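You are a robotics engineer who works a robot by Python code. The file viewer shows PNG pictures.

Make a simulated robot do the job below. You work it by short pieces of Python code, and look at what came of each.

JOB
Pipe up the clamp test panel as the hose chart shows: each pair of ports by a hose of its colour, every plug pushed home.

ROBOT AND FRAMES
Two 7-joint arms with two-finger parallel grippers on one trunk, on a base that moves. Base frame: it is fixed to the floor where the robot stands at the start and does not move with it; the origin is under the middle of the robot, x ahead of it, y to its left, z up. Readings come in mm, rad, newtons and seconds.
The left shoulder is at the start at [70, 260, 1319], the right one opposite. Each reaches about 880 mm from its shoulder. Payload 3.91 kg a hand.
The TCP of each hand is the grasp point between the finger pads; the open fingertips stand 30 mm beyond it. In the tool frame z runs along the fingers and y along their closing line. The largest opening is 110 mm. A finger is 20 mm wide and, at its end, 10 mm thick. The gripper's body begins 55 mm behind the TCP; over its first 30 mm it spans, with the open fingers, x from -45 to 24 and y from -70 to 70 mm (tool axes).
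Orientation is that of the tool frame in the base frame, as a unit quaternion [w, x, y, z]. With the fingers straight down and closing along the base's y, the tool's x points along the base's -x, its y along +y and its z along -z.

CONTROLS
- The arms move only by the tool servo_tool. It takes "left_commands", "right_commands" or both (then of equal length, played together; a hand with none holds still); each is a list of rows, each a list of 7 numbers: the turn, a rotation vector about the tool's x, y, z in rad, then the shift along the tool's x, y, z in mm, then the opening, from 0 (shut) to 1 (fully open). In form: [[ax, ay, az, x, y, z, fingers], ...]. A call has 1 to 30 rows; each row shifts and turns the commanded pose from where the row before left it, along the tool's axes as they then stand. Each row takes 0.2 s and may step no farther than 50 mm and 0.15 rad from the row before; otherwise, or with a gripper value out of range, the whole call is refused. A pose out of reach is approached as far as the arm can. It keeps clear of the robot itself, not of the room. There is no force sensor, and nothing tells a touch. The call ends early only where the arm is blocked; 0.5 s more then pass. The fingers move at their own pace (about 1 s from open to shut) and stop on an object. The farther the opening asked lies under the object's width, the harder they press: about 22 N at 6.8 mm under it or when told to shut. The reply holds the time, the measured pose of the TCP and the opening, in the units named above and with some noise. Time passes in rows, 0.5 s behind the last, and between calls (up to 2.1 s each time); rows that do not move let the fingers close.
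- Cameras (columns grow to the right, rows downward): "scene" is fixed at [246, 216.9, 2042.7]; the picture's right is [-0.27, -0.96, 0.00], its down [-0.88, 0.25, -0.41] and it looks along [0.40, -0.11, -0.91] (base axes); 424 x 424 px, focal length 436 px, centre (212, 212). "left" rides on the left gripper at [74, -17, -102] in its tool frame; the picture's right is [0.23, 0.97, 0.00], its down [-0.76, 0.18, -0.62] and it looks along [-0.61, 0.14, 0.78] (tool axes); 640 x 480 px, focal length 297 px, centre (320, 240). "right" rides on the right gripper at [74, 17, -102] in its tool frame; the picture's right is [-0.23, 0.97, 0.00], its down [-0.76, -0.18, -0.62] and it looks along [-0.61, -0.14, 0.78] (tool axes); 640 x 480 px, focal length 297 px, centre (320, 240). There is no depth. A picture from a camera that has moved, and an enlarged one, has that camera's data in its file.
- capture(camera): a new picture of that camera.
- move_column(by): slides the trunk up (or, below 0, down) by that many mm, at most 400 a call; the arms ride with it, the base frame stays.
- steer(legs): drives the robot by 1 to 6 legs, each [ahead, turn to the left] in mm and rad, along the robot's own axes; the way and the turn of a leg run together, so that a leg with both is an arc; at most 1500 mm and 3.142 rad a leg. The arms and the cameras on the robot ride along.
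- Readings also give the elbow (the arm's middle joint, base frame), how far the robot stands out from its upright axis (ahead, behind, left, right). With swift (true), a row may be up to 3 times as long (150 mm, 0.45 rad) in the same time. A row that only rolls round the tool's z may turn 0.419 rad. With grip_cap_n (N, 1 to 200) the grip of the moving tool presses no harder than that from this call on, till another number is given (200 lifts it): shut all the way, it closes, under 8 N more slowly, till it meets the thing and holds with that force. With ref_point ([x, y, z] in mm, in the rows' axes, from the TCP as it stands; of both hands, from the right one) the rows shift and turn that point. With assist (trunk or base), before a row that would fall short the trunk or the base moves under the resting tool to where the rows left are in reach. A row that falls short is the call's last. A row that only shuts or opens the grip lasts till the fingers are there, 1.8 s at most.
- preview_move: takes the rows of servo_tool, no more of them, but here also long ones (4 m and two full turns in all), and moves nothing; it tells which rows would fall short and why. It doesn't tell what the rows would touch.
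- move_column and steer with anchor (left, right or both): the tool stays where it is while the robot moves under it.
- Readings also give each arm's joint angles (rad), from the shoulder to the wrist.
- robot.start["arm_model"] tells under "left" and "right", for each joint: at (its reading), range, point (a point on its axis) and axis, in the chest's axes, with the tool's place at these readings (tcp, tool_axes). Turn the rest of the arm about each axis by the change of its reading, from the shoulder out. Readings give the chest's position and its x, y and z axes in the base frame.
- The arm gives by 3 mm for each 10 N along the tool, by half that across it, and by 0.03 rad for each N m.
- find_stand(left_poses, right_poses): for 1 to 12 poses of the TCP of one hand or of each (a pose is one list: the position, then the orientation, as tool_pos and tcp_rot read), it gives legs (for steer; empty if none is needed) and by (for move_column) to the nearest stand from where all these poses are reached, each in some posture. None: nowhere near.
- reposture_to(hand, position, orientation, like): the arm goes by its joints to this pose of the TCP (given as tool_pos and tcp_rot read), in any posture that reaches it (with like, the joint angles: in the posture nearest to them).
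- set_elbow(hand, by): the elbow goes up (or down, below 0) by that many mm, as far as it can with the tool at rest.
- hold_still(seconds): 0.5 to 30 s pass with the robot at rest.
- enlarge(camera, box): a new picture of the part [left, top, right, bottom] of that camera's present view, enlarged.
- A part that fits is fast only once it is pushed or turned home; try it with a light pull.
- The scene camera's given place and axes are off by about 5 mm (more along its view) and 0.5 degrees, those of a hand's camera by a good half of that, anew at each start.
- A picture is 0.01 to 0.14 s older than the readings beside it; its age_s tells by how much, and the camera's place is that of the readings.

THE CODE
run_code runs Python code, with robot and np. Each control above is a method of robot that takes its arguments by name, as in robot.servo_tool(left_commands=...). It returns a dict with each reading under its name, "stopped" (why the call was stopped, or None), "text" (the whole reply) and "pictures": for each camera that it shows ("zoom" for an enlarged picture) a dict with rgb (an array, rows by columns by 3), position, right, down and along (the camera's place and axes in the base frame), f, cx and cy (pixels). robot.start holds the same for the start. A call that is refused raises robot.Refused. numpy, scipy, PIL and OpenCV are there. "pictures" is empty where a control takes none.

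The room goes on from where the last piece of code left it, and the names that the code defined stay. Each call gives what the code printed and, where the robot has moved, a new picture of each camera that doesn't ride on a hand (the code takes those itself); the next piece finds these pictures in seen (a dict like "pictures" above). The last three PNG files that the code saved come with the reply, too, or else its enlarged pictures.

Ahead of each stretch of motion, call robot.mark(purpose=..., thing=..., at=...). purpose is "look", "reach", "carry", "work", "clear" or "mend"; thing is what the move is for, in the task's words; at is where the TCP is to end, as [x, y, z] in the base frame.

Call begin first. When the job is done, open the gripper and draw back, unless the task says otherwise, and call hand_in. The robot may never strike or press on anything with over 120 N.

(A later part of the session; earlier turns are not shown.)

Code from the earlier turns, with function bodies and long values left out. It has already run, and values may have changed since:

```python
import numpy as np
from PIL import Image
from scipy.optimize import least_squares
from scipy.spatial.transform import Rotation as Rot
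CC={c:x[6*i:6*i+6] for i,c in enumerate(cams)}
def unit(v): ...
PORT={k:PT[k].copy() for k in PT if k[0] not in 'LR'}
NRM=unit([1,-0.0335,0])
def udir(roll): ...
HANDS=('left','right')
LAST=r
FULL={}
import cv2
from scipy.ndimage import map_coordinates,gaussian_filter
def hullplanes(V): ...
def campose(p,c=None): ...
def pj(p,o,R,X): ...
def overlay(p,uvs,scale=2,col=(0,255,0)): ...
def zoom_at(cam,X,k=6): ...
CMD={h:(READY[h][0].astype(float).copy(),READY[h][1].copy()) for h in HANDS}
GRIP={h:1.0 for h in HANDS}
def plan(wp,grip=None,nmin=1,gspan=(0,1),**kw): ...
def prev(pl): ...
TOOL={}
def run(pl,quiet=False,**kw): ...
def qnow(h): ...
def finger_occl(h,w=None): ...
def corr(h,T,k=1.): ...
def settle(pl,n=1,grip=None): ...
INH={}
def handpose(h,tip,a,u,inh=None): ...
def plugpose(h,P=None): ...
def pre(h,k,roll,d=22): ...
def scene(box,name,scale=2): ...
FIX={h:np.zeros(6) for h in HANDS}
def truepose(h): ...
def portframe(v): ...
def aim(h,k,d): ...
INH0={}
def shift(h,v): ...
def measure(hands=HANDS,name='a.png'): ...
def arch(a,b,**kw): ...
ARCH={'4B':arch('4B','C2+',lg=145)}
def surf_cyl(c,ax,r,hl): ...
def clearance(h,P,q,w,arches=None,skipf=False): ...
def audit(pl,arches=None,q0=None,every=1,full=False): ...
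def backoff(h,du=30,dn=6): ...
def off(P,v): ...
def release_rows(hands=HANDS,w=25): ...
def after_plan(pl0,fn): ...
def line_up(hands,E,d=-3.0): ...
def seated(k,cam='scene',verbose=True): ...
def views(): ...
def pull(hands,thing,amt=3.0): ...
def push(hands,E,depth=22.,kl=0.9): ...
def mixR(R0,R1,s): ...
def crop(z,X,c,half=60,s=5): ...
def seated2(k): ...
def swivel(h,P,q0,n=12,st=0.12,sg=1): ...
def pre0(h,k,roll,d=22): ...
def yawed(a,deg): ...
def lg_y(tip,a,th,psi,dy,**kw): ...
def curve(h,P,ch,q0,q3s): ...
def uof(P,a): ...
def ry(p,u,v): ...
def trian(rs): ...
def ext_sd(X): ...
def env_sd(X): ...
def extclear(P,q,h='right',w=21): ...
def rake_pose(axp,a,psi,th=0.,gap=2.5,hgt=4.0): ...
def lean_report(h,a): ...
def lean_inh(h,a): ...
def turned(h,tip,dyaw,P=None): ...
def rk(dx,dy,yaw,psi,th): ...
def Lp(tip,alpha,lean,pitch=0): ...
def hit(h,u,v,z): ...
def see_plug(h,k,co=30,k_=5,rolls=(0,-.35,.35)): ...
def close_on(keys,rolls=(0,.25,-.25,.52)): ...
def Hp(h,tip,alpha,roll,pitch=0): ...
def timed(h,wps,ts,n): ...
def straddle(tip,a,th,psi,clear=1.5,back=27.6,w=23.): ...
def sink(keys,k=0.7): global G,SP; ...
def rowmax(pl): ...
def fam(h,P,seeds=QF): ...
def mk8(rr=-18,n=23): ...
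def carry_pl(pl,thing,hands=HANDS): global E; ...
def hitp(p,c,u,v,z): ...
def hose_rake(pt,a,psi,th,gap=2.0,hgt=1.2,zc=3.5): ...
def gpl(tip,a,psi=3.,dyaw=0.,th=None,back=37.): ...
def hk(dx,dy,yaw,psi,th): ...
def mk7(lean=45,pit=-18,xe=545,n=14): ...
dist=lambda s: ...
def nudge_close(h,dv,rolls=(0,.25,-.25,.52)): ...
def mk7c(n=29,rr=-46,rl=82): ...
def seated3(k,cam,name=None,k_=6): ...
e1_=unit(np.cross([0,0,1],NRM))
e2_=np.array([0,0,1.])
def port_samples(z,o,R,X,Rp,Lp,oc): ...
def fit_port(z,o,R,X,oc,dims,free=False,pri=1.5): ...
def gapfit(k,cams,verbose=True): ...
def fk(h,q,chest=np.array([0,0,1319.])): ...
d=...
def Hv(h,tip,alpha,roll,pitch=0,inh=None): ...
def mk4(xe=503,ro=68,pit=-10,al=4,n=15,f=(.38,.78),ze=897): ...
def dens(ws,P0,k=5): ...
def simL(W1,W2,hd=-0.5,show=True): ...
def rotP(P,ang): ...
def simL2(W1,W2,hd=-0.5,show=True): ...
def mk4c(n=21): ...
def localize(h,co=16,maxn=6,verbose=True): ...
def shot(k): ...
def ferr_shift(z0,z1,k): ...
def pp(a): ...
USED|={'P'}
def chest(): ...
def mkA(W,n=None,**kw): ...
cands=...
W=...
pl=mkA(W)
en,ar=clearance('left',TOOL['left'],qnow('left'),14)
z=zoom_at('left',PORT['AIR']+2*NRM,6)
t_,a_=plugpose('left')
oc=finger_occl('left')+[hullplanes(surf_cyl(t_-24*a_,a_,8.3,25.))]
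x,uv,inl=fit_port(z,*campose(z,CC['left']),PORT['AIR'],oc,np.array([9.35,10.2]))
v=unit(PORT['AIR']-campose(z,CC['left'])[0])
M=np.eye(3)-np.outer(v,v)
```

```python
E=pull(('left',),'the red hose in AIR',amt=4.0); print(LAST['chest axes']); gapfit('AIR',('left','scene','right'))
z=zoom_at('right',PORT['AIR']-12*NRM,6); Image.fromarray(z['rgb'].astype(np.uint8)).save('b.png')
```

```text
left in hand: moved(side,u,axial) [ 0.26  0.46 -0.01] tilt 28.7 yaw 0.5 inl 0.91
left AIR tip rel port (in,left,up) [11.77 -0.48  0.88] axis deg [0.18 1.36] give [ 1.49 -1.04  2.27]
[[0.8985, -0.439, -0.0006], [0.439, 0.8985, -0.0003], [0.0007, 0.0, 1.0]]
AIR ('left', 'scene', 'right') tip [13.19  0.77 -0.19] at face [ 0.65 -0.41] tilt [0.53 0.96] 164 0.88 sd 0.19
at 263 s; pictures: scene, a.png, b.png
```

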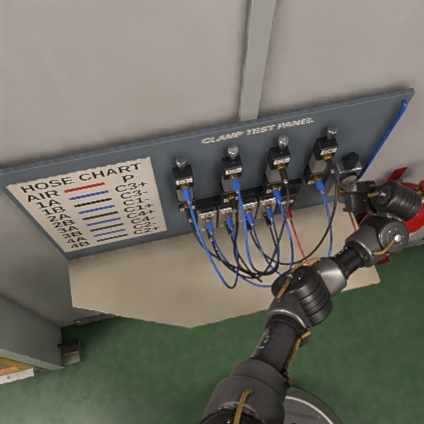

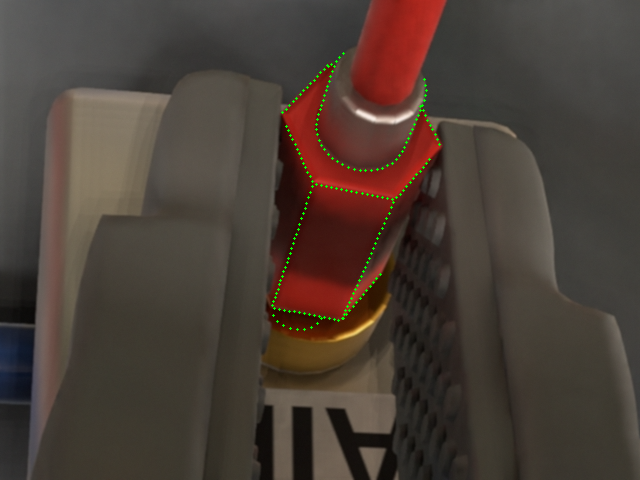

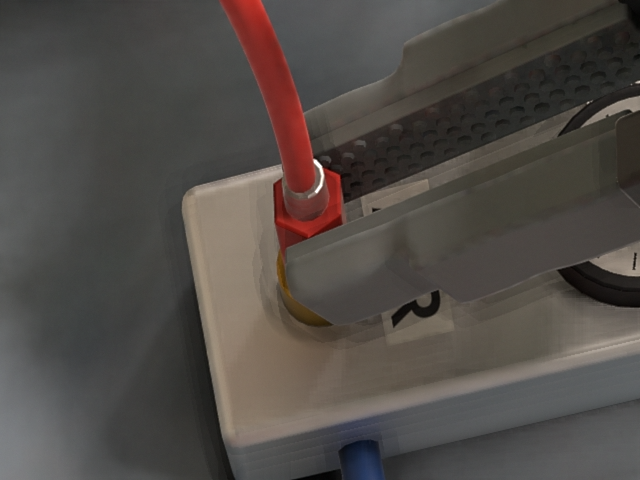

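```python
p0=release_rows(('left',),25); b=backoff('left',30,8)
pl=after_plan(p0,lambda:plan({'left':[b,off(b,[-50,-28,32])]})); IGN={'AIR'}; Qe=audit(pl); IGN=set(); pv=prev(pl); assert 'every row' in pv['text']
robot.mark(purpose='clear',thing='red hose in AIR',at=pl['left'][0][-1][0].tolist()); run(pl); USED|={'AIR'}; print(LAST['chest axes'],LAST['left_elbow'])
en,ar=clearance('left',TOOL['left'],qnow('left'),25); print({k:round(v) for k,v in ar.items() if v<30},round(min(en.values())))
gapfit('AIR',('left','scene','right')); gapfit('P',('left','scene'))
for k in sorted(USED): seated(k)
Image.fromarray(np.hstack([zoom_at(c,PORT['AIR']-12*NRM,6)['rgb'] for c in HANDS]).astype(np.uint8)).save('a.png'); views()
```

```text
left ik True min margin 0.12 end q [ 0.99 -0.24 -1.02  1.08  0.58 -1.89  0.68]
   env  17 17 17 28 54 65
   hose 28 27 26 32 46 51
preview n=6: every row is in reach
t 265.2 stopped None trunk 1371.0
  left [ 574.2  -303.31 1094.34] err [-0.58 -1.85  1.15] [ 0.36 -0.06  0.21] w 25.2 q [ 1.01 -0.26 -1.05  1.02  0.69 -1.89  0.6 ]
  right [ 392.8  -444.34  982.56] err [-0.65  0.51  2.18] [-0.07  0.3   0.22] w 24.2 q [ 0.28  0.44 -0.05  1.24 -1.15  0.41  1.71]
[[0.8984, -0.4393, -0.0001], [0.4393, 0.8984, 0.0003], [-0.0001, -0.0004, 1.0]] [401.9, -45.5, 1189.9]
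{} 66
AIR ('left', 'scene', 'right') tip [13.59  0.13  0.36] at face [ 0.1  -0.08] tilt [0.11 1.93] 344 0.95 sd 0.12
P ('left', 'scene') tip [13.62  0.15 -0.07] at face [ 0.16 -0.27] tilt [-0.04  0.89] 252 0.97 sd 0.15
1A scene depth [13.08  0.03 -0.  ] n 70 inl 1.0 sd 0.3
1B scene depth [13.33 -0.01  0.  ] n 57 inl 0.89 sd 0.44
2A scene depth [13.18  0.07 -0.01] n 71 inl 0.99 sd 0.3
2B scene depth [12.84 -0.05  0.01] n 58 inl 0.95 sd 0.43
3A scene depth [13.12  0.09 -0.02] n 70 inl 0.99 sd 0.29
3B scene depth [13.26 -0.01  0.  ] n 59 inl 0.98 sd 0.37
4A scene depth [12.91  0.06 -0.01] n 71 inl 0.99 sd 0.29
4B scene depth [13.21 -0.02  0.  ] n 86 inl 0.92 sd 0.38
AIR scene depth [12.42 -0.   -0.  ] n 91 inl 1.0 sd 0.29
C1+ scene depth [13.16 -0.04  0.  ] n 65 inl 0.94 sd 0.34
C1- scene depth [12.94 -0.06  0.01] n 84 inl 0.96 sd 0.28
C2+ scene depth [13.17  0.06 -0.01] n 59 inl 0.97 sd 0.33
C2- scene depth [13.4   0.01 -0.  ] n 82 inl 1.0 sd 0.26
C3+ scene depth [12.93  0.03 -0.  ] n 80 inl 1.0 sd 0.28
C3- scene depth [12.71  0.09 -0.03] n 83 inl 0.94 sd 0.29
C4+ scene depth [12.91  0.05 -0.02] n 65 inl 0.98 sd 0.29
C4- scene depth [13.12  0.09 -0.04] n 73 inl 1.0 sd 0.32
P scene depth [12.78  0.06 -0.02] n 74 inl 0.97 sd 0.35
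at 265 s; pictures: scene, a.png, b.png, c.png
```

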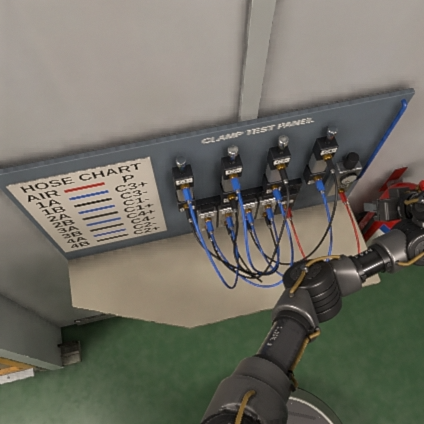

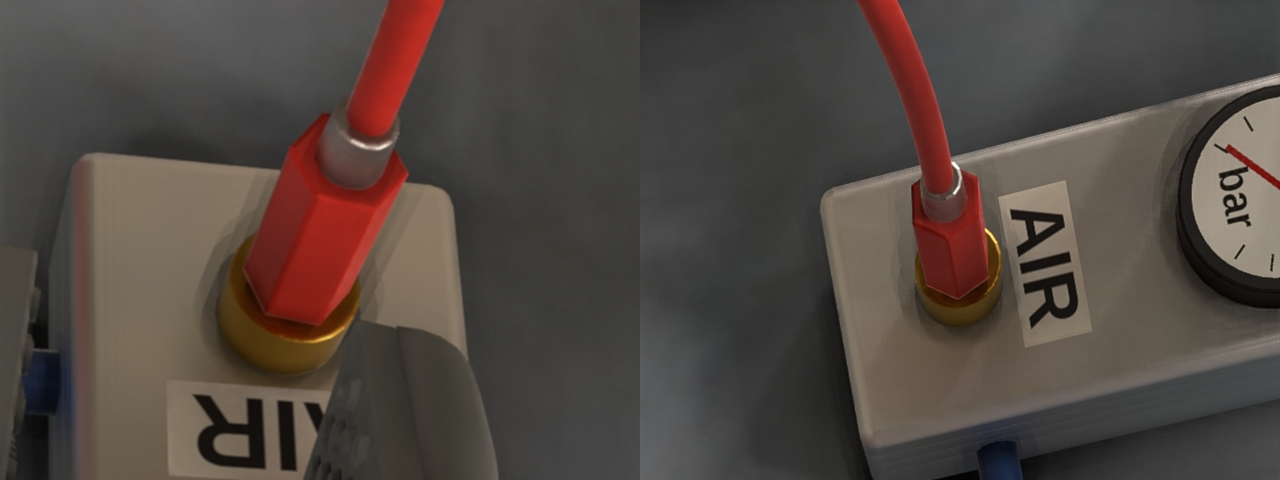

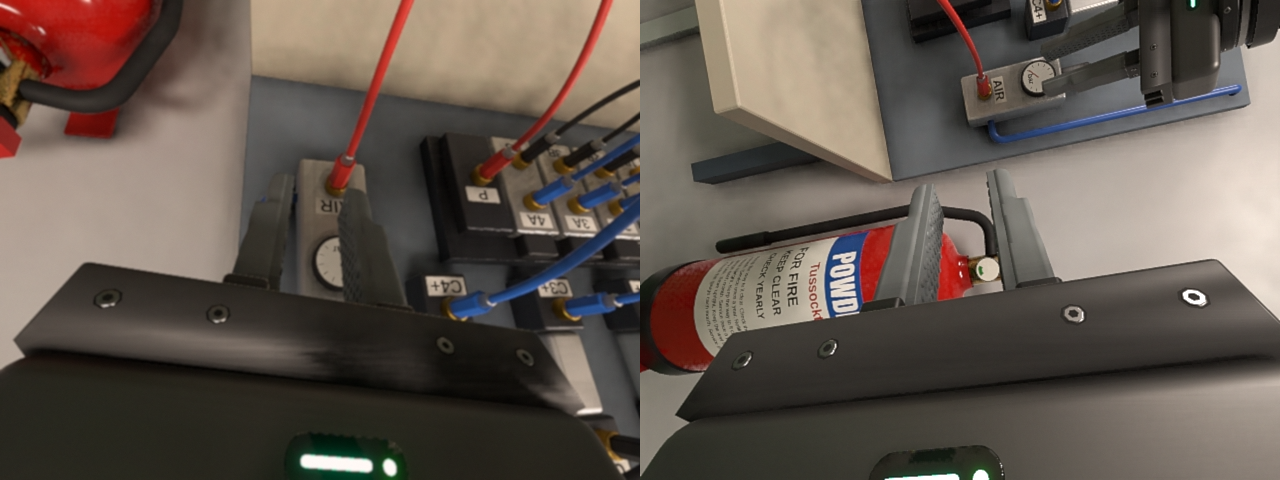

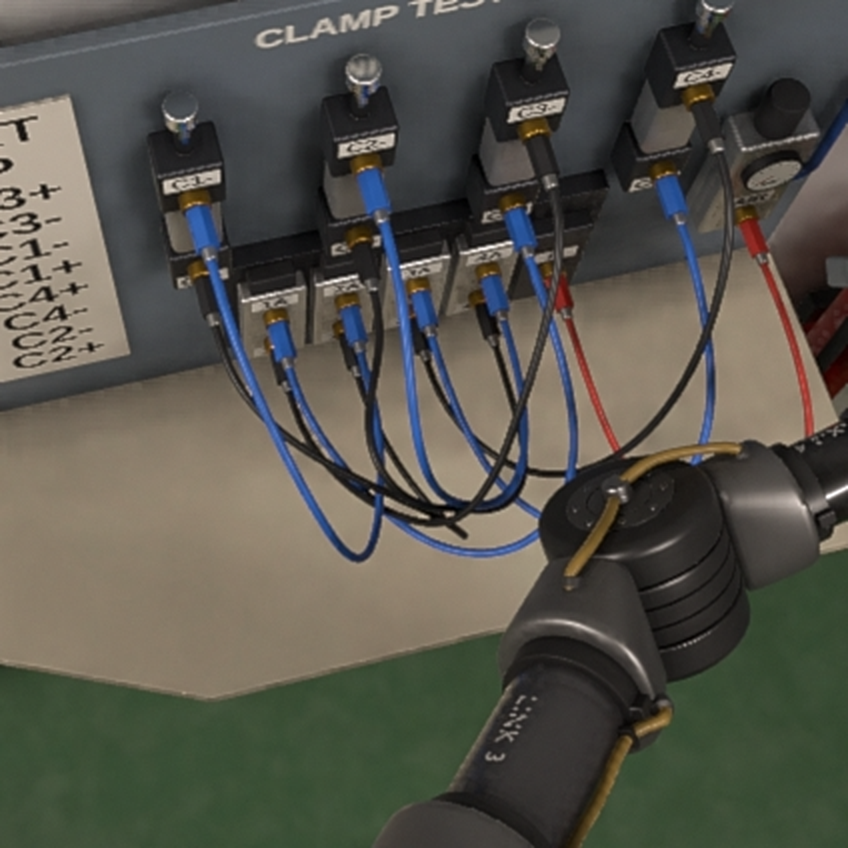

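```python
def hose_curv(k,cams,col):
    X=PORT[k]; F=X-35*NRM; V=[]
    for c in cams:
        z=zoom_at(c,F-30*NRM,3 if c!='scene' else 5)
        if z is None: continue
        o,R=campose(z,CC[c])
        if c in HANDS: o=o+FIX[c][:3]
        im=np.asarray(z['rgb'],float); m=(im[...,0]-np.maximum(im[...,1],im[...,2]))/(im.sum(-1)+30) if col=='r' else (im[...,2]-im[...,0])/(im.sum(-1)+30)
        V.append((z,o,R,(m>0.17).astype(float)))
    s=np.arange(4,70,3.)
    def cur(x): return F+np.outer(s,-NRM)+np.outer(x[0]+x[1]*s+x[2]*s**2/2+x[3]*s**3/6,e1_)+np.outer(x[4]+x[5]*s+x[6]*s**2/2+x[7]*s**3/6,e2_)
    from scipy.ndimage import distance_transform_edt as edt
    D=[gaussian_filter(edt(1-v[3])-edt(v[3]),1.5) for v in V]; x=np.zeros(8)
    for smax in(15,30,45,70):
        def f(x):
            r=[x/np.array([.7,.04,.02,3e-4]*2)]
            for (z,o,R,m),d in zip(V,D):
                P=cur(x); uv=pj(z,o,R,P); sc=z['f']/np.linalg.norm(P-o,axis=1); e=map_coordinates(d,[uv[:,1],uv[:,0]],order=1,mode='nearest')/sc+3.3
                r.append(np.where(s<=smax,np.sign(e)*np.sqrt(np.log1p((e/1.0)**2))*2,0))
            return np.concatenate(r)
        x=least_squares(f,x,x_scale=[1,.05,.002,5e-5]*2).x
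    print(k,'slope(left,up) deg',np.degrees(x[[1,5]]),'curvature 1/m',1000*x[[2,6]],'offset at 60mm',portframe(cur(x)[-4]-F)[1:])
    return [cv2.resize(overlay(z,pj(z,o,R,cur(x)),1),(400,300)) for z,o,R,m in V]
for c in HANDS: localize(c)
rows=[]
for k,cams,col in(('AIR',('left','right','scene'),'r'),('P',('left','right','scene'),'r'),('C4+',('left','scene'),'b'),('4A',('left','scene'),'b'),('C3+',('left','scene'),'b')):
    ims=hose_curv(k,cams,col); gapfit(k,cams[:1]+('scene',)); ims+=[np.zeros((300,400,3),np.uint8)]*(3-len(ims)); rows.append(np.hstack(ims))
Image.fromarray(np.vstack(rows[:4])).save('a.png')
```

```text
left fix [0.3  0.18 0.54] [('AIR', 0.0), ('C4+', 0.0)]
right fix [-0. -0. -0.] []
AIR slope(left,up) deg [ 0.11 -2.18] curvature 1/m [-2.03 -1.29] offset at 60mm [-0.73 -7.48]
AIR ('left', 'scene') tip [13.02  0.05  0.59] at face [0.02 0.19] tilt [0.16 1.77] 238 0.96 sd 0.22
P slope(left,up) deg [ 1.53 -0.3 ] curvature 1/m [-1.53 -5.97] offset at 60mm [ -2.55 -12.73]
P ('left', 'scene') tip [13.61  0.15 -0.07] at face [ 0.16 -0.27] tilt [-0.03  0.88] 253 0.96 sd 0.15
C4+ slope(left,up) deg [1.59 0.53] curvature 1/m [ 0.93 -5.42] offset at 60mm [  3.76 -10.8 ]
C4+ ('left', 'scene') tip [13.2  -0.07 -0.05] at face [ 0.1  -0.07] tilt [-0.76  0.11] 182 0.96 sd 0.17
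4A slope(left,up) deg [ 0.13 -2.95] curvature 1/m [ 1.67 -0.89] offset at 60mm [ 3.63 -3.45]
4A ('left', 'scene') tip [13.27  0.04  0.05] at face [ 0.1  -0.17] tilt [-0.27  0.97] 258 0.95 sd 0.12
C3+ slope(left,up) deg [ 0.77 -0.51] curvature 1/m [ 2.95 11.9 ] offset at 60mm [ 7.03 21.57]
C3+ ('left', 'scene') tip [13.29  0.22  0.09] at face [ 0.12 -0.11] tilt [0.45 0.89] 315 0.96 sd 0.11
at 265 s; pictures: a.png
```

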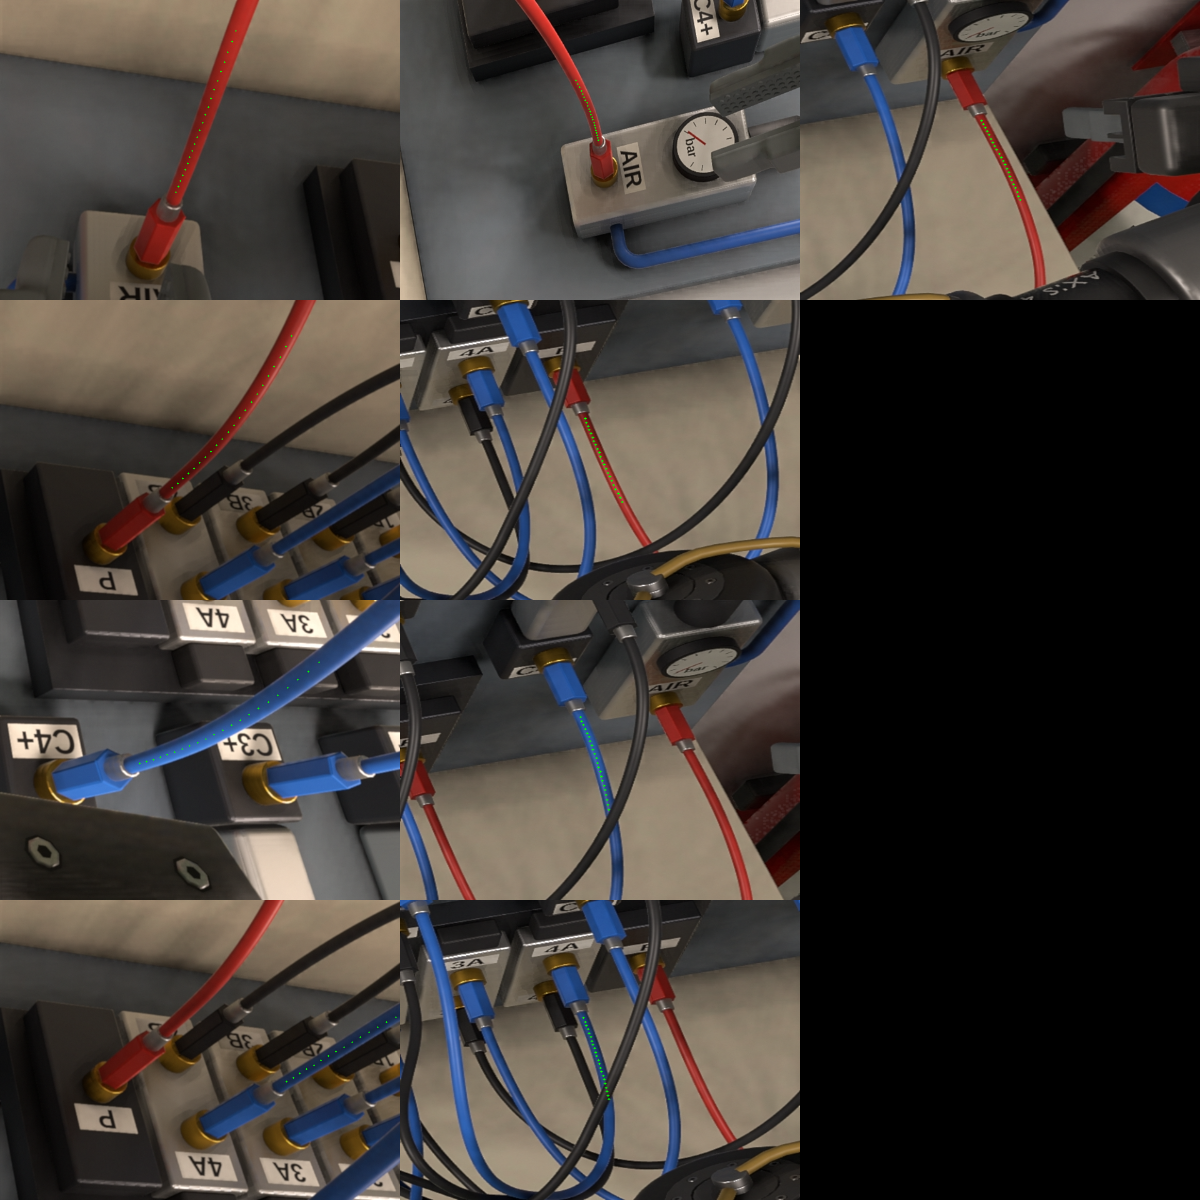

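```python
h='left'; GA=handpose(h,PORT['AIR']+13.2*NRM+[0,0,-0.4],NRM,udir(-8)); uA=udir(-8); Pa=off(GA,13*uA-2*NRM)
T_=corr(h,Pa,0.6); pl=settle(plan({h:[off(T_,22*uA-10*NRM),T_]},nmin=5),1); IGN={'AIR'}; audit(pl); IGN=set(); pv=prev(pl); assert 'every row' in pv['text']
robot.mark(purpose='mend',thing='red plug in AIR, which droops',at=GA[0].tolist()); run(pl); localize(h)
Pt=truepose(h); print('true - wanted',portframe(Pt[0]-Pa[0]),np.degrees(Rot.from_matrix(Pt[1]@Pa[1].T).as_rotvec())); gapfit('AIR',('left','right'))
Image.fromarray(zoom_at(h,PORT['AIR']-12*NRM,5)['rgb'].astype(np.uint8)).save('a.png')
```

```text
left ik True min margin 0.14 end q [ 0.93 -0.21 -0.86  0.93  0.53 -1.67  0.6 ]
   env  55 36 20 13(fing) 14(fing) 14(fing)
   hose 51 40 32 29 29 28
preview n=6: every row is in reach
t 266.7 stopped None trunk 1371.0
  left [ 634.48 -272.97 1045.43] err [-1.1  -1.52  0.79] [ 0.25 -0.22  0.14] w 25.2 q [ 0.94 -0.23 -0.88  0.9   0.62 -1.66  0.52]
  right [ 392.79 -444.24  982.44] err [-0.65  0.61  2.07] [-0.07  0.31  0.22] w 24.2 q [ 0.28  0.44 -0.05  1.24 -1.15  0.41  1.71]
left fix [-0.34 -0.3  -0.03] [('AIR', 0.3), ('P', 0.1), ('4A', 0.2), ('4B', 0.1)]
true - wanted [-1.07 -0.74  0.07] [ 0.04 -0.19  0.02]
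AIR ('left', 'right') tip [13.57  0.01  0.27] at face [-0.   -0.14] tilt [0.07 1.82] 334 0.96 sd 0.1
at 267 s; pictures: scene, a.png
```

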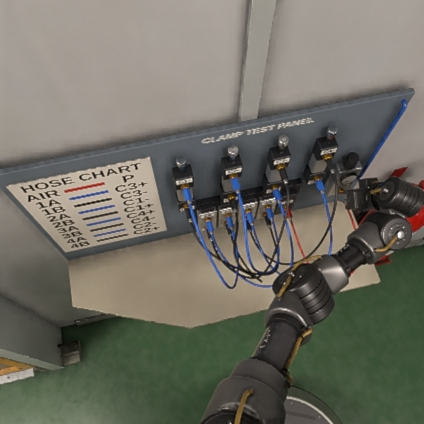

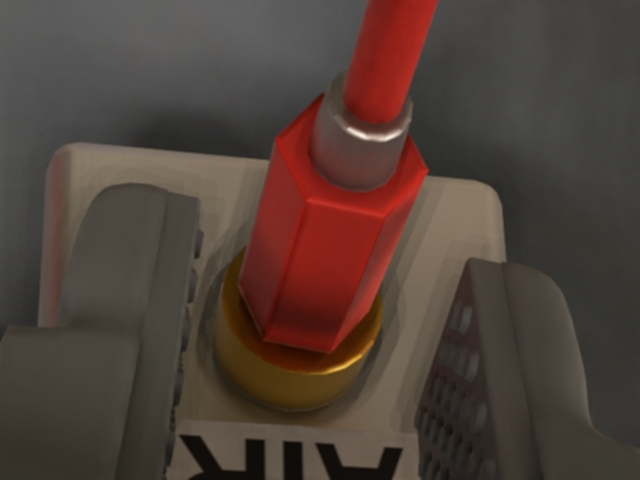

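```python
Pt=truepose(h); T_=(CMD[h][0]+(GA[0]-Pt[0]),CMD[h][1]); po=plan({h:[T_]},nmin=3)[h][0]
run({h:(po+[T_,T_],np.array([GRIP[h]]*4+[0.]))}); INH0[h]=INH[h]; E=measure((h,)); INH0[h]=INH[h]
u0=pj(FULL[h],*campose(FULL[h],CC[h]),PORT['AIR']-10*NRM); BOX=[int(u0[0]-54),int(u0[1]-40),int(u0[0]+54),int(u0[1]+41)]
def hshot(): return robot.enlarge(camera='left',box=BOX)['pictures']['zoom']
def tshift(z0,z1,X,rx,ry):
    u=pj(z0,*campose(z0,CC[h]),X); x,y=int(u[0]),int(u[1]); m_=36
    A=cv2.resize(z0['rgb'][y-ry:y+ry,x-rx:x+rx].astype(np.float32),None,fx=4,fy=4,interpolation=cv2.INTER_CUBIC); B=cv2.resize(z1['rgb'][max(y-ry-m_,0):y+ry+m_,x-rx-m_:x+rx+m_].astype(np.float32),None,fx=4,fy=4,interpolation=cv2.INTER_CUBIC)
    m=cv2.matchTemplate(B,A,cv2.TM_CCOEFF_NORMED); j,i=np.unravel_index(m.argmax(),m.shape); return np.array([i/4-m_,j/4-(y-ry-max(y-ry-m_,0))]),round(float(m.max()),2)
def rel(z0,z1):
    o,R=campose(z0,CC[h]); Xb=PORT['AIR']+6*NRM+9.3*uA; Xp=PORT['AIR']-4*NRM+6.7*uA; d=pj(z0,o,R,Xb+NRM)-pj(z0,o,R,Xb)
    sb,mb=tshift(z0,z1,Xb,34,20); sp,mp=tshift(z0,z1,PORT['AIR']-27*NRM+6*uA,45,30); print('port px',sb,mb,'plug px',sp,mp,'-> plug out by %.2f mm'%((sb-sp)@d/(d@d)))
zA=hshot(); g=portframe(truepose(h)[0]-CMD[h][0]); print('give at rest',g,LAST['chest axes'][2])
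robot.mark(purpose='work',thing='light pull on the red hose in AIR',at=TOOL[h][0].tolist())
run(settle(plan({h:[shift(h,[-4.5,0,0])]},nmin=3),1),quiet=True); E=measure((h,)); zB=hshot(); print(LAST['chest axes'][2]); rel(zA,zB)
Image.fromarray(np.hstack([zA['rgb'],zB['rgb']]).astype(np.uint8)).save('b.png')
```

```text
t 268.0 stopped None trunk 1371.1
  left [ 639.24 -269.86 1032.52] err [ 0.57 -0.87  0.82] [ 0.25 -0.32  0.2 ] w 14.3 q [ 0.93 -0.23 -0.86  0.87  0.61 -1.62  0.53]
  right [ 393.87 -443.59  982.43] err [0.42 1.26 2.06] [-0.09  0.41  0.2 ] w 24.2 q [ 0.28  0.44 -0.05  1.24 -1.15  0.41  1.71]
left in hand: moved(side,u,axial) [-0.03  0.7  -0.79] tilt 27.7 yaw 0.3 inl 0.89
left AIR tip rel port (in,left,up) [13.53  0.94 -0.37] axis deg [-0.22  1.26] give [ 0.59 -0.85  0.82]
give at rest [-0.38 -0.88 -0.1 ] [0.0, -0.0001, 1.0]
left in hand: moved(side,u,axial) [-0.1   0.3  -0.51] tilt 27.8 yaw 0.3 inl 0.9
left AIR tip rel port (in,left,up) [12.21 -0.2   0.57] axis deg [-0.35  1.48] give [ 2.81 -1.82 -0.25]
[0.0014, -0.0007, 1.0]
port px [0.75 1.  ] 0.98 plug px [0. 0.] 1.0 -> plug out by 0.15 mm
at 269 s; pictures: scene, a.png, b.png
```

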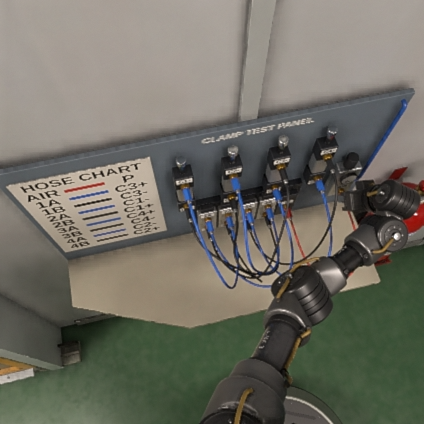

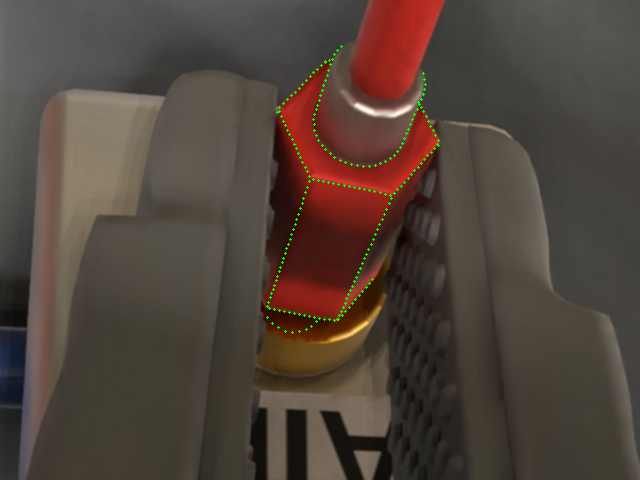

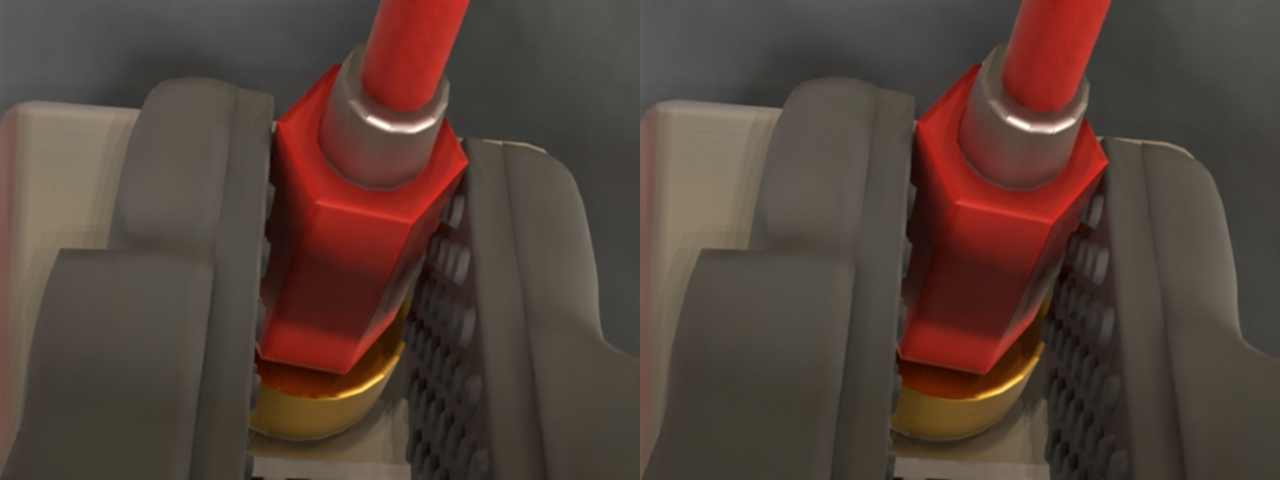

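```python
Rq=Rot.from_rotvec(np.radians(1.4)*e1_).as_matrix(); a_=plugpose(h,truepose(h))[1]; print('tilt after',np.degrees(portframe(Rq@a_)[1:])); assert abs(portframe(Rq@a_)[2])<abs(portframe(a_)[2])
c_=PORT['AIR']; Ts=(c_+Rq@(T_[0]-c_)+np.array([0,0.3,-0.3]),Rq@T_[1])
robot.mark(purpose='work',thing='push home the red hose in AIR',at=Ts[0].tolist())
P0=CMD[h]; s=[.3,.55,.75,.9,1,1,1]; Pp=off(Ts,9.3*NRM)
run({h:([(P0[0]+(Pp[0]-P0[0])*a,mixR(P0[1],Pp[1],min(1,a*1.8))) for a in s],np.zeros(len(s)))},quiet=True); E=measure((h,)); zC=hshot(); print(LAST['chest axes'][2]); rel(zA,zC); gapfit('AIR',('left','right'))
robot.mark(purpose='work',thing='light pull on the red hose in AIR',at=Ts[0].tolist())
run(settle(plan({h:[off(Ts,-4.2*NRM)]},nmin=4),1),quiet=True); E=measure((h,)); zD=hshot(); print(LAST['chest axes'][2]); rel(zC,zD); gapfit('AIR',('left','right'))
Image.fromarray(np.hstack([zC['rgb'],zD['rgb']]).astype(np.uint8)).save('b.png')
```

```text
tilt after [-0.35  0.08]
left in hand: moved(side,u,axial) [-0.05  0.39 -0.44] tilt 27.5 yaw 0.4 inl 0.85
left AIR tip rel port (in,left,up) [12.52 -0.35  0.53] axis deg [-0.31 -1.17] give [-9.03 -2.36  2.9 ]
[-0.003, -0.0001, 1.0]
port px [ 2.25 -4.5 ] 0.95 plug px [-0.5 -0.5] 0.99 -> plug out by -1.05 mm
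AIR ('left', 'right') tip [13.24 -0.02 -0.17] at face [0.05 0.06] tilt [-0.31 -1.  ] 257 0.92 sd 0.12
left in hand: moved(side,u,axial) [-0.03  0.38 -0.46] tilt 27.6 yaw 0.4 inl 0.85
left AIR tip rel port (in,left,up) [12.52 -0.09  0.31] axis deg [-0.35  0.23] give [ 3.46 -1.77  0.85]
[0.0012, -0.0004, 1.0]
port px [-0.75  2.75] 0.98 plug px [0. 0.] 1.0 -> plug out by 0.57 mm
AIR ('left', 'right') tip [13.08 -0.02  0.03] at face [ 0.06 -0.04] tilt [-0.35  0.32] 257 0.94 sd 0.12
at 272 s; pictures: scene, a.png, b.png
```

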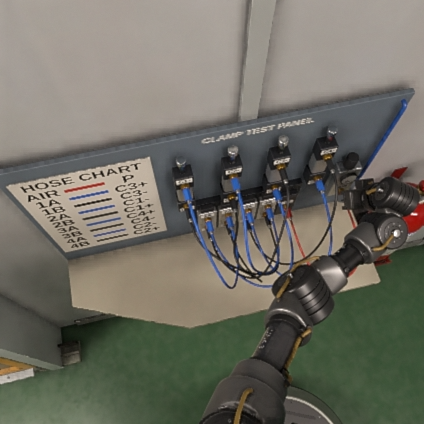

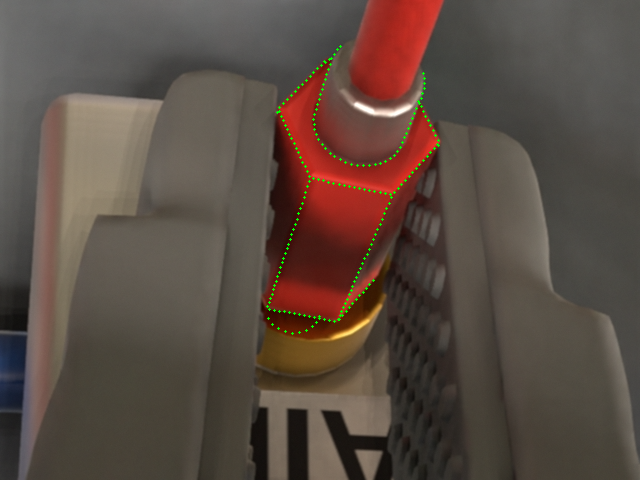

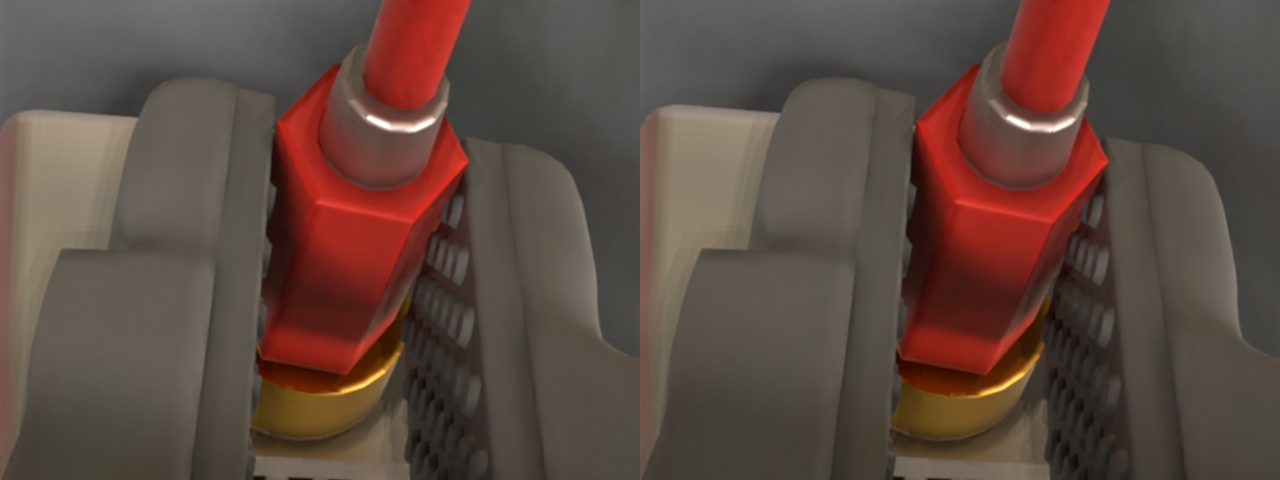

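```python
Pe=off(Ts,-0.8*NRM+np.array([0,0.4,0])); p0={h:([Pe,Pe,Pe],np.array([0,0,25/110]))}; b=off(Pe,30*uA-8*NRM)
pl=after_plan(p0,lambda:plan({h:[b,off(b,[-52,-28,34])]})); IGN={'AIR'}; audit(pl); IGN=set(); pv=prev(pl); assert 'every row' in pv['text']
robot.mark(purpose='clear',thing='red hose in AIR',at=pl[h][0][-1][0].tolist()); run(pl); print(LAST['chest axes'][2])
gapfit('AIR',('left','scene','right')); gapfit('AIR',('left','right')); gapfit('P',('left','scene'))
for k in sorted(USED): seated(k)
Image.fromarray(np.hstack([zoom_at(c,PORT['AIR']-12*NRM,6)['rgb'] for c in HANDS]).astype(np.uint8)).save('a.png'); views()
```

```text
left ik True min margin 0.12 end q [ 0.99 -0.24 -0.96  1.07  0.54 -1.89  0.68]
   env  14(fing) 14(fing) 14(fing) 12(fing) 24 50 62
   hose 26 25 24 26 32 45 50
preview n=7: every row is in reach
t 273.7 stopped None trunk 1370.4
  left [ 577.03 -301.15 1096.63] err [-1.44 -0.92  0.87] [0.16 0.18 0.07] w 25.4 q [ 1.   -0.26 -1.    1.02  0.67 -1.89  0.58]
  right [ 394.57 -445.26  982.79] err [ 1.13 -0.41  2.41] [-0.12  0.38  0.17] w 24.2 q [ 0.28  0.44 -0.05  1.24 -1.15  0.41  1.71]
[0.0003, 0.0, 1.0]
AIR ('left', 'scene', 'right') tip [13.71  0.19  0.07] at face [0.27 0.03] tilt [-0.37  0.16] 297 0.95 sd 0.14
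AIR ('left', 'right') tip [13.76  0.28 -0.05] at face [ 0.34 -0.06] tilt [-0.27  0.04] 213 0.96 sd 0.14
P ('left', 'scene') tip [13.61  0.14 -0.05] at face [ 0.16 -0.26] tilt [-0.07  0.95] 244 0.96 sd 0.15
1A scene depth [13.09  0.03 -0.  ] n 70 inl 1.0 sd 0.29
1B scene depth [13.08 -0.01  0.  ] n 57 inl 0.93 sd 0.43
2A scene depth [13.18  0.07 -0.01] n 71 inl 0.99 sd 0.3
2B scene depth [12.67 -0.03  0.  ] n 60 inl 0.95 sd 0.43
3A scene depth [13.11  0.09 -0.02] n 71 inl 0.99 sd 0.29
3B scene depth [13.18 -0.    0.  ] n 57 inl 1.0 sd 0.37
4A scene depth [12.89  0.06 -0.01] n 72 inl 0.99 sd 0.29
4B scene depth [13.23 -0.01  0.  ] n 75 inl 0.99 sd 0.38
AIR scene depth [12.81 -0.01  0.  ] n 94 inl 0.98 sd 0.31
C1+ scene depth [13.15 -0.04  0.  ] n 65 inl 0.94 sd 0.34
C1- scene depth [12.94 -0.07  0.01] n 84 inl 0.96 sd 0.28
C2+ scene depth [13.17  0.06 -0.01] n 58 inl 0.98 sd 0.33
C2- scene depth [13.37  0.01 -0.  ] n 84 inl 0.98 sd 0.27
C3+ scene depth [12.93  0.03 -0.  ] n 80 inl 1.0 sd 0.28
C3- scene depth [12.7   0.09 -0.03] n 88 inl 0.9 sd 0.29
C4+ scene depth [12.91  0.04 -0.02] n 65 inl 0.98 sd 0.29
C4- scene depth [13.05  0.09 -0.04] n 73 inl 0.97 sd 0.33
P scene depth [12.76  0.06 -0.02] n 74 inl 0.97 sd 0.34
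at 274 s; pictures: scene, a.png, b.png, c.png
```

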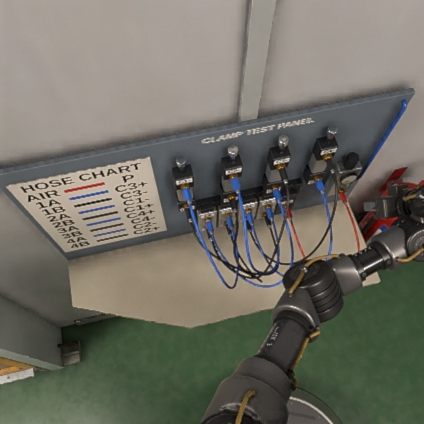

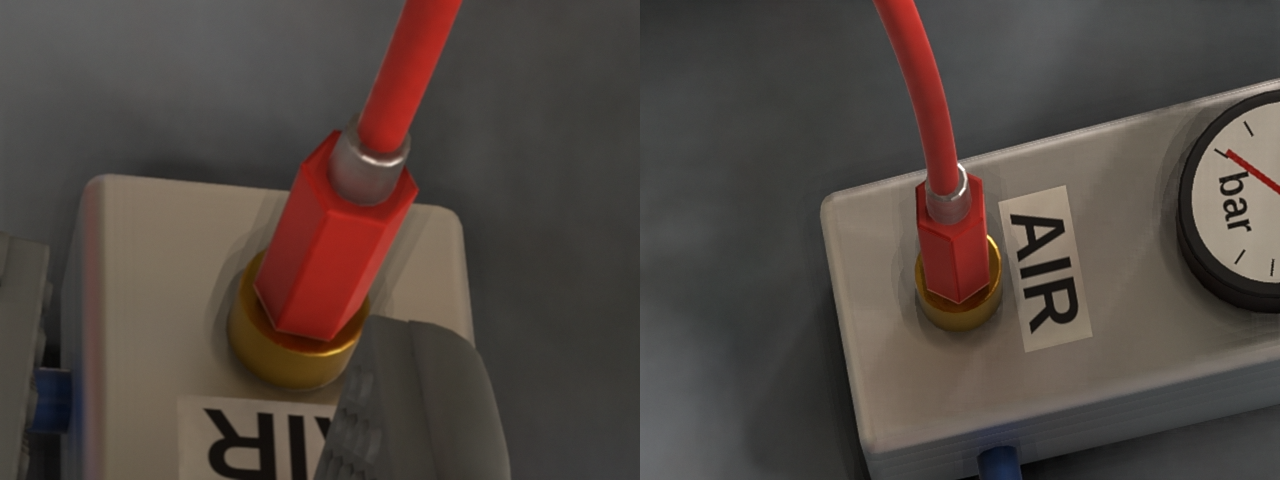

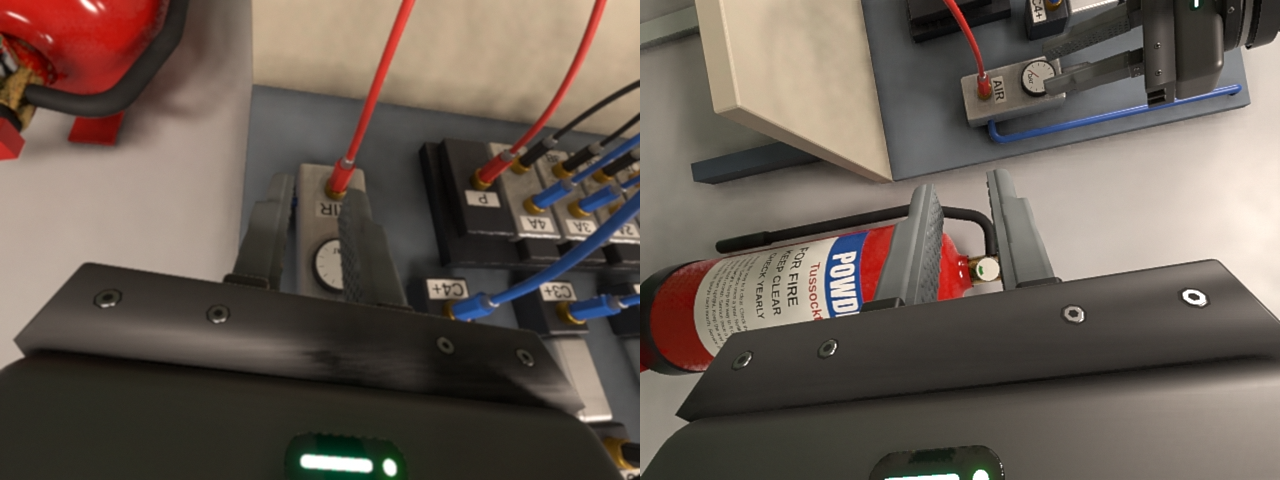

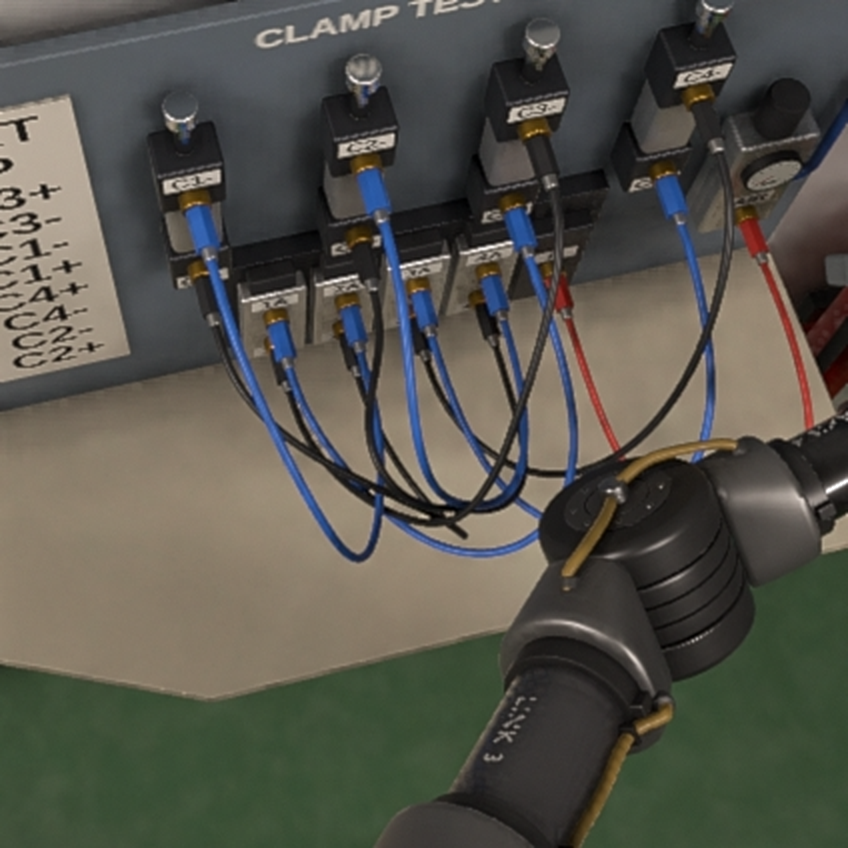

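```python
W=[Hp('left',[535,-312,1120],88,-4,12)]
pl=settle(plan({'left':W,'right':[CMD['right']]},grip={'left':0.7,'right':0.7},nmin=5),1); audit(pl); pv=prev(pl); assert 'every row' in pv['text']
robot.mark(purpose='clear',thing='clamp test panel',at=W[0][0].tolist()); run(pl); print(LAST['chest axes'][2])
for h in HANDS:
    en,ar=clearance(h,TOOL[h],qnow(h),77,arches=dict(ARCH,P=arch('P','AIR',lg=145))); print(h,'env',round(min(en.values())),'hoses',round(min(ar.values())))
d={k:seated(k,verbose=False)[0] for k in sorted(USED)}; print({k:round(float(v),1) for k,v in d.items()})
scene([0,130,180,290],'a.png'); scene([150,120,390,320],'b.png')
Image.fromarray(np.hstack([FULL[h]['rgb'] for h in HANDS]).astype(np.uint8)).save('c.png')
```

```text
left ik False min margin 0.0 end q [ 0.97 -0.23 -1.11  1.35  0.13 -2.01  1.31]
   env  74 95 95 98 97 97
   hose 58 61 48 55 60 60
right ik True min margin 0.36 end q [ 0.28  0.52 -0.22  1.28 -0.97  0.52  1.8 ]
   env  126 123 119 115 111 111
   hose 276 275 274 273 272 272
preview n=6: left hand would fall short: row 4, 5 (row 4: joint 6 at its end (1 is at the shoulder); short by 22.0 mm and 0.052 rad; the last pose is in reach with the trunk moved by 50.0 mm; with assist the robot looks for a place from which the rows are in reach)
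Traceback (most recent call last):
  File "code190", line 2, in <module>
    pl=settle(plan({'left':W,'right':[CMD['right']]},grip={'left':0.7,'right':0.7},nmin=5),1); audit(pl); pv=prev(pl); assert 'every row' in pv['text']
                                                                                                                              ^^^^^^^^^^^^^^^^^^^^^^^^^
AssertionError
at 274 s; pictures: scene
```

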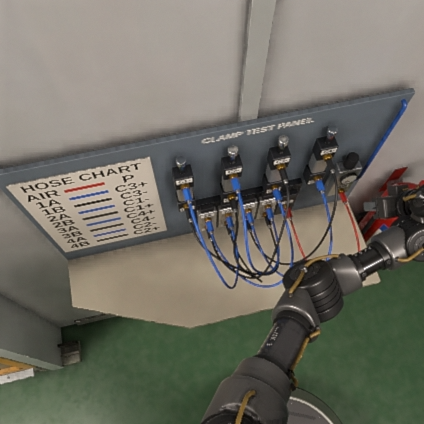

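```python
sel=None
for tip,al,ro,pit in(([545,-305,1125],88,6,22),([545,-300,1130],88,12,26),([555,-305,1125],88,6,20)):
    W=[Hp('left',tip,al,ro,pit)]; pl=settle(plan({'left':W,'right':[CMD['right']]},grip={'left':0.7,'right':0.7},nmin=5),1); audit({'left':pl['left']}); pv=prev(pl)
    if 'every row' in pv['text']: sel=pl; break
assert sel is not None
robot.mark(purpose='clear',thing='clamp test panel',at=W[0][0].tolist()); run(sel); print(LAST['chest axes'][2])
for h in HANDS:
    en,ar=clearance(h,TOOL[h],qnow(h),77,arches=dict(ARCH,P=arch('P','AIR',lg=145))); print(h,'env',round(min(en.values())),'hoses',round(min(ar.values())))
d={k:seated(k,verbose=False)[0] for k in sorted(USED)}; print({k:round(float(v),1) for k,v in d.items()})
scene([0,130,180,290],'a.png'); scene([150,120,390,320],'b.png')
Image.fromarray(np.hstack([FULL[h]['rgb'] for h in HANDS]).astype(np.uint8)).save('c.png')
```

```text
left ik True min margin 0.01 end q [ 1.1  -0.11 -1.5   1.52  0.59 -1.99  1.25]
   env  72 91 101 103 103 103
   hose 51 43 33 23 21 21
preview n=6: every row is in reach
t 275.5 stopped None trunk 1370.0
  left [ 497.71 -307.28 1133.26] err [-0.75 -3.13  0.23] [0.01 0.13 0.02] w 76.6 q [ 1.14 -0.12 -1.56  1.5   0.72 -2.01  1.17]
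  right [ 392.47 -446.44  981.54] err [-0.97 -1.59  1.16] [0.06 0.41 0.11] w 77.1 q [ 0.28  0.44 -0.05  1.24 -1.15  0.41  1.71]
[0.0, -0.0003, 1.0]
left env 101 hoses 25
right env 114 hoses 183
{'1A': 13.1, '1B': 13.3, '2A': 13.2, '2B': 13.0, '3A': 13.1, '3B': 13.2, '4A': 12.9, '4B': 13.2, 'AIR': 12.8, 'C1+': 13.1, 'C1-': 12.9, 'C2+': 13.2, 'C2-': 13.4, 'C3+': 12.9, 'C3-': 12.7, 'C4+': 12.9, 'C4-': 13.2, 'P': 12.7}
at 275 s; pictures: scene, a.png, b.png, c.png
```

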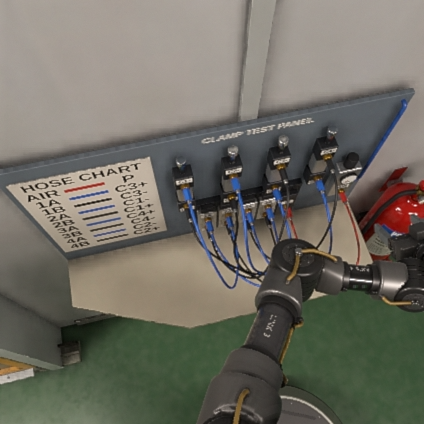

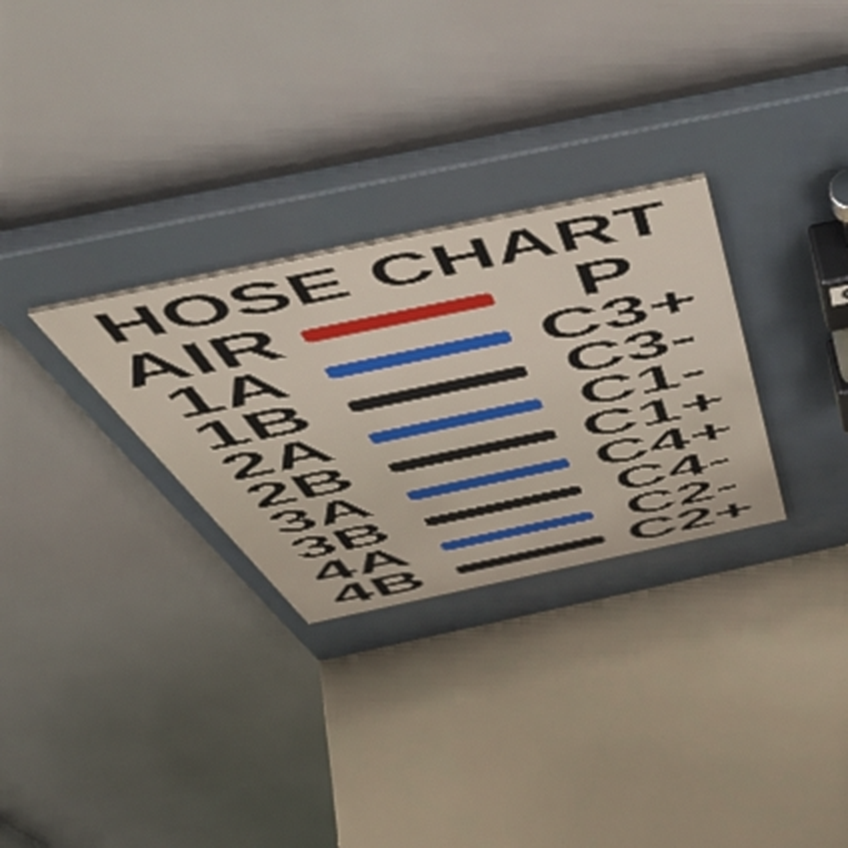

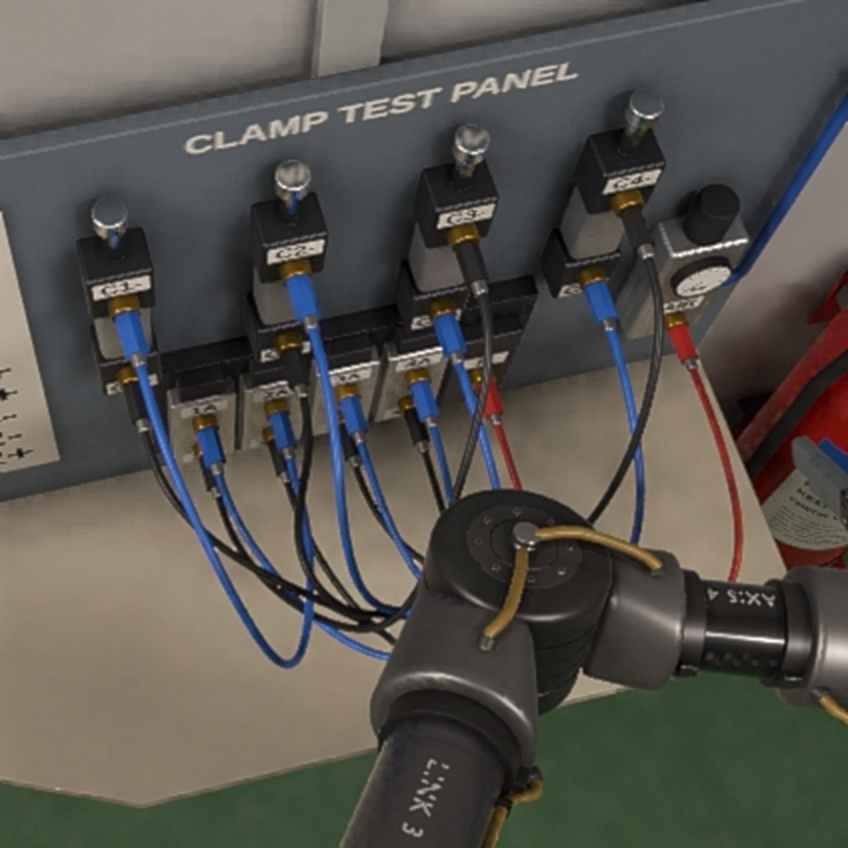

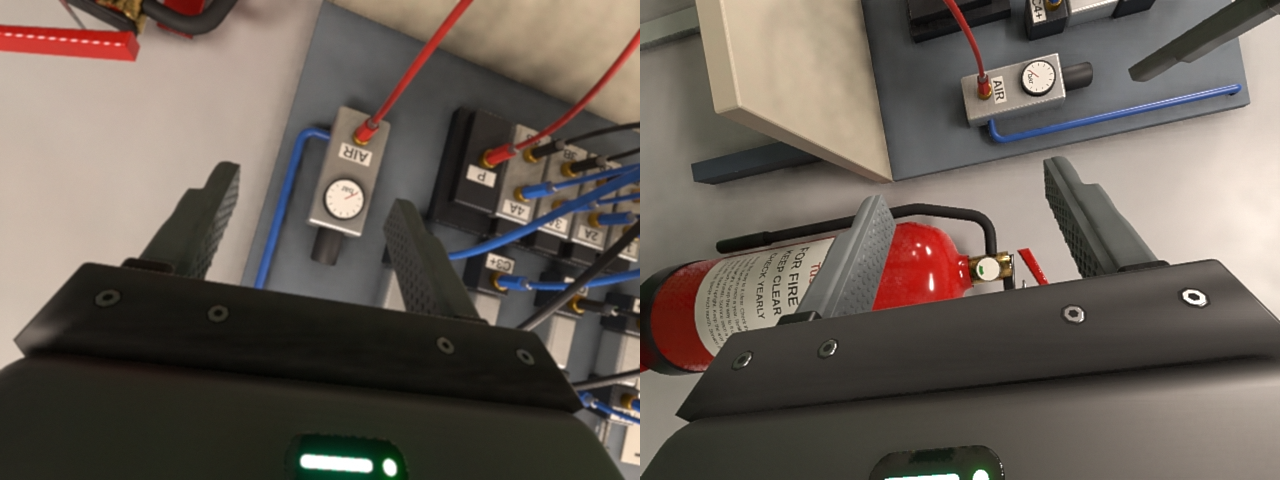

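Request:
hand_in()

```text
Handed in.
```

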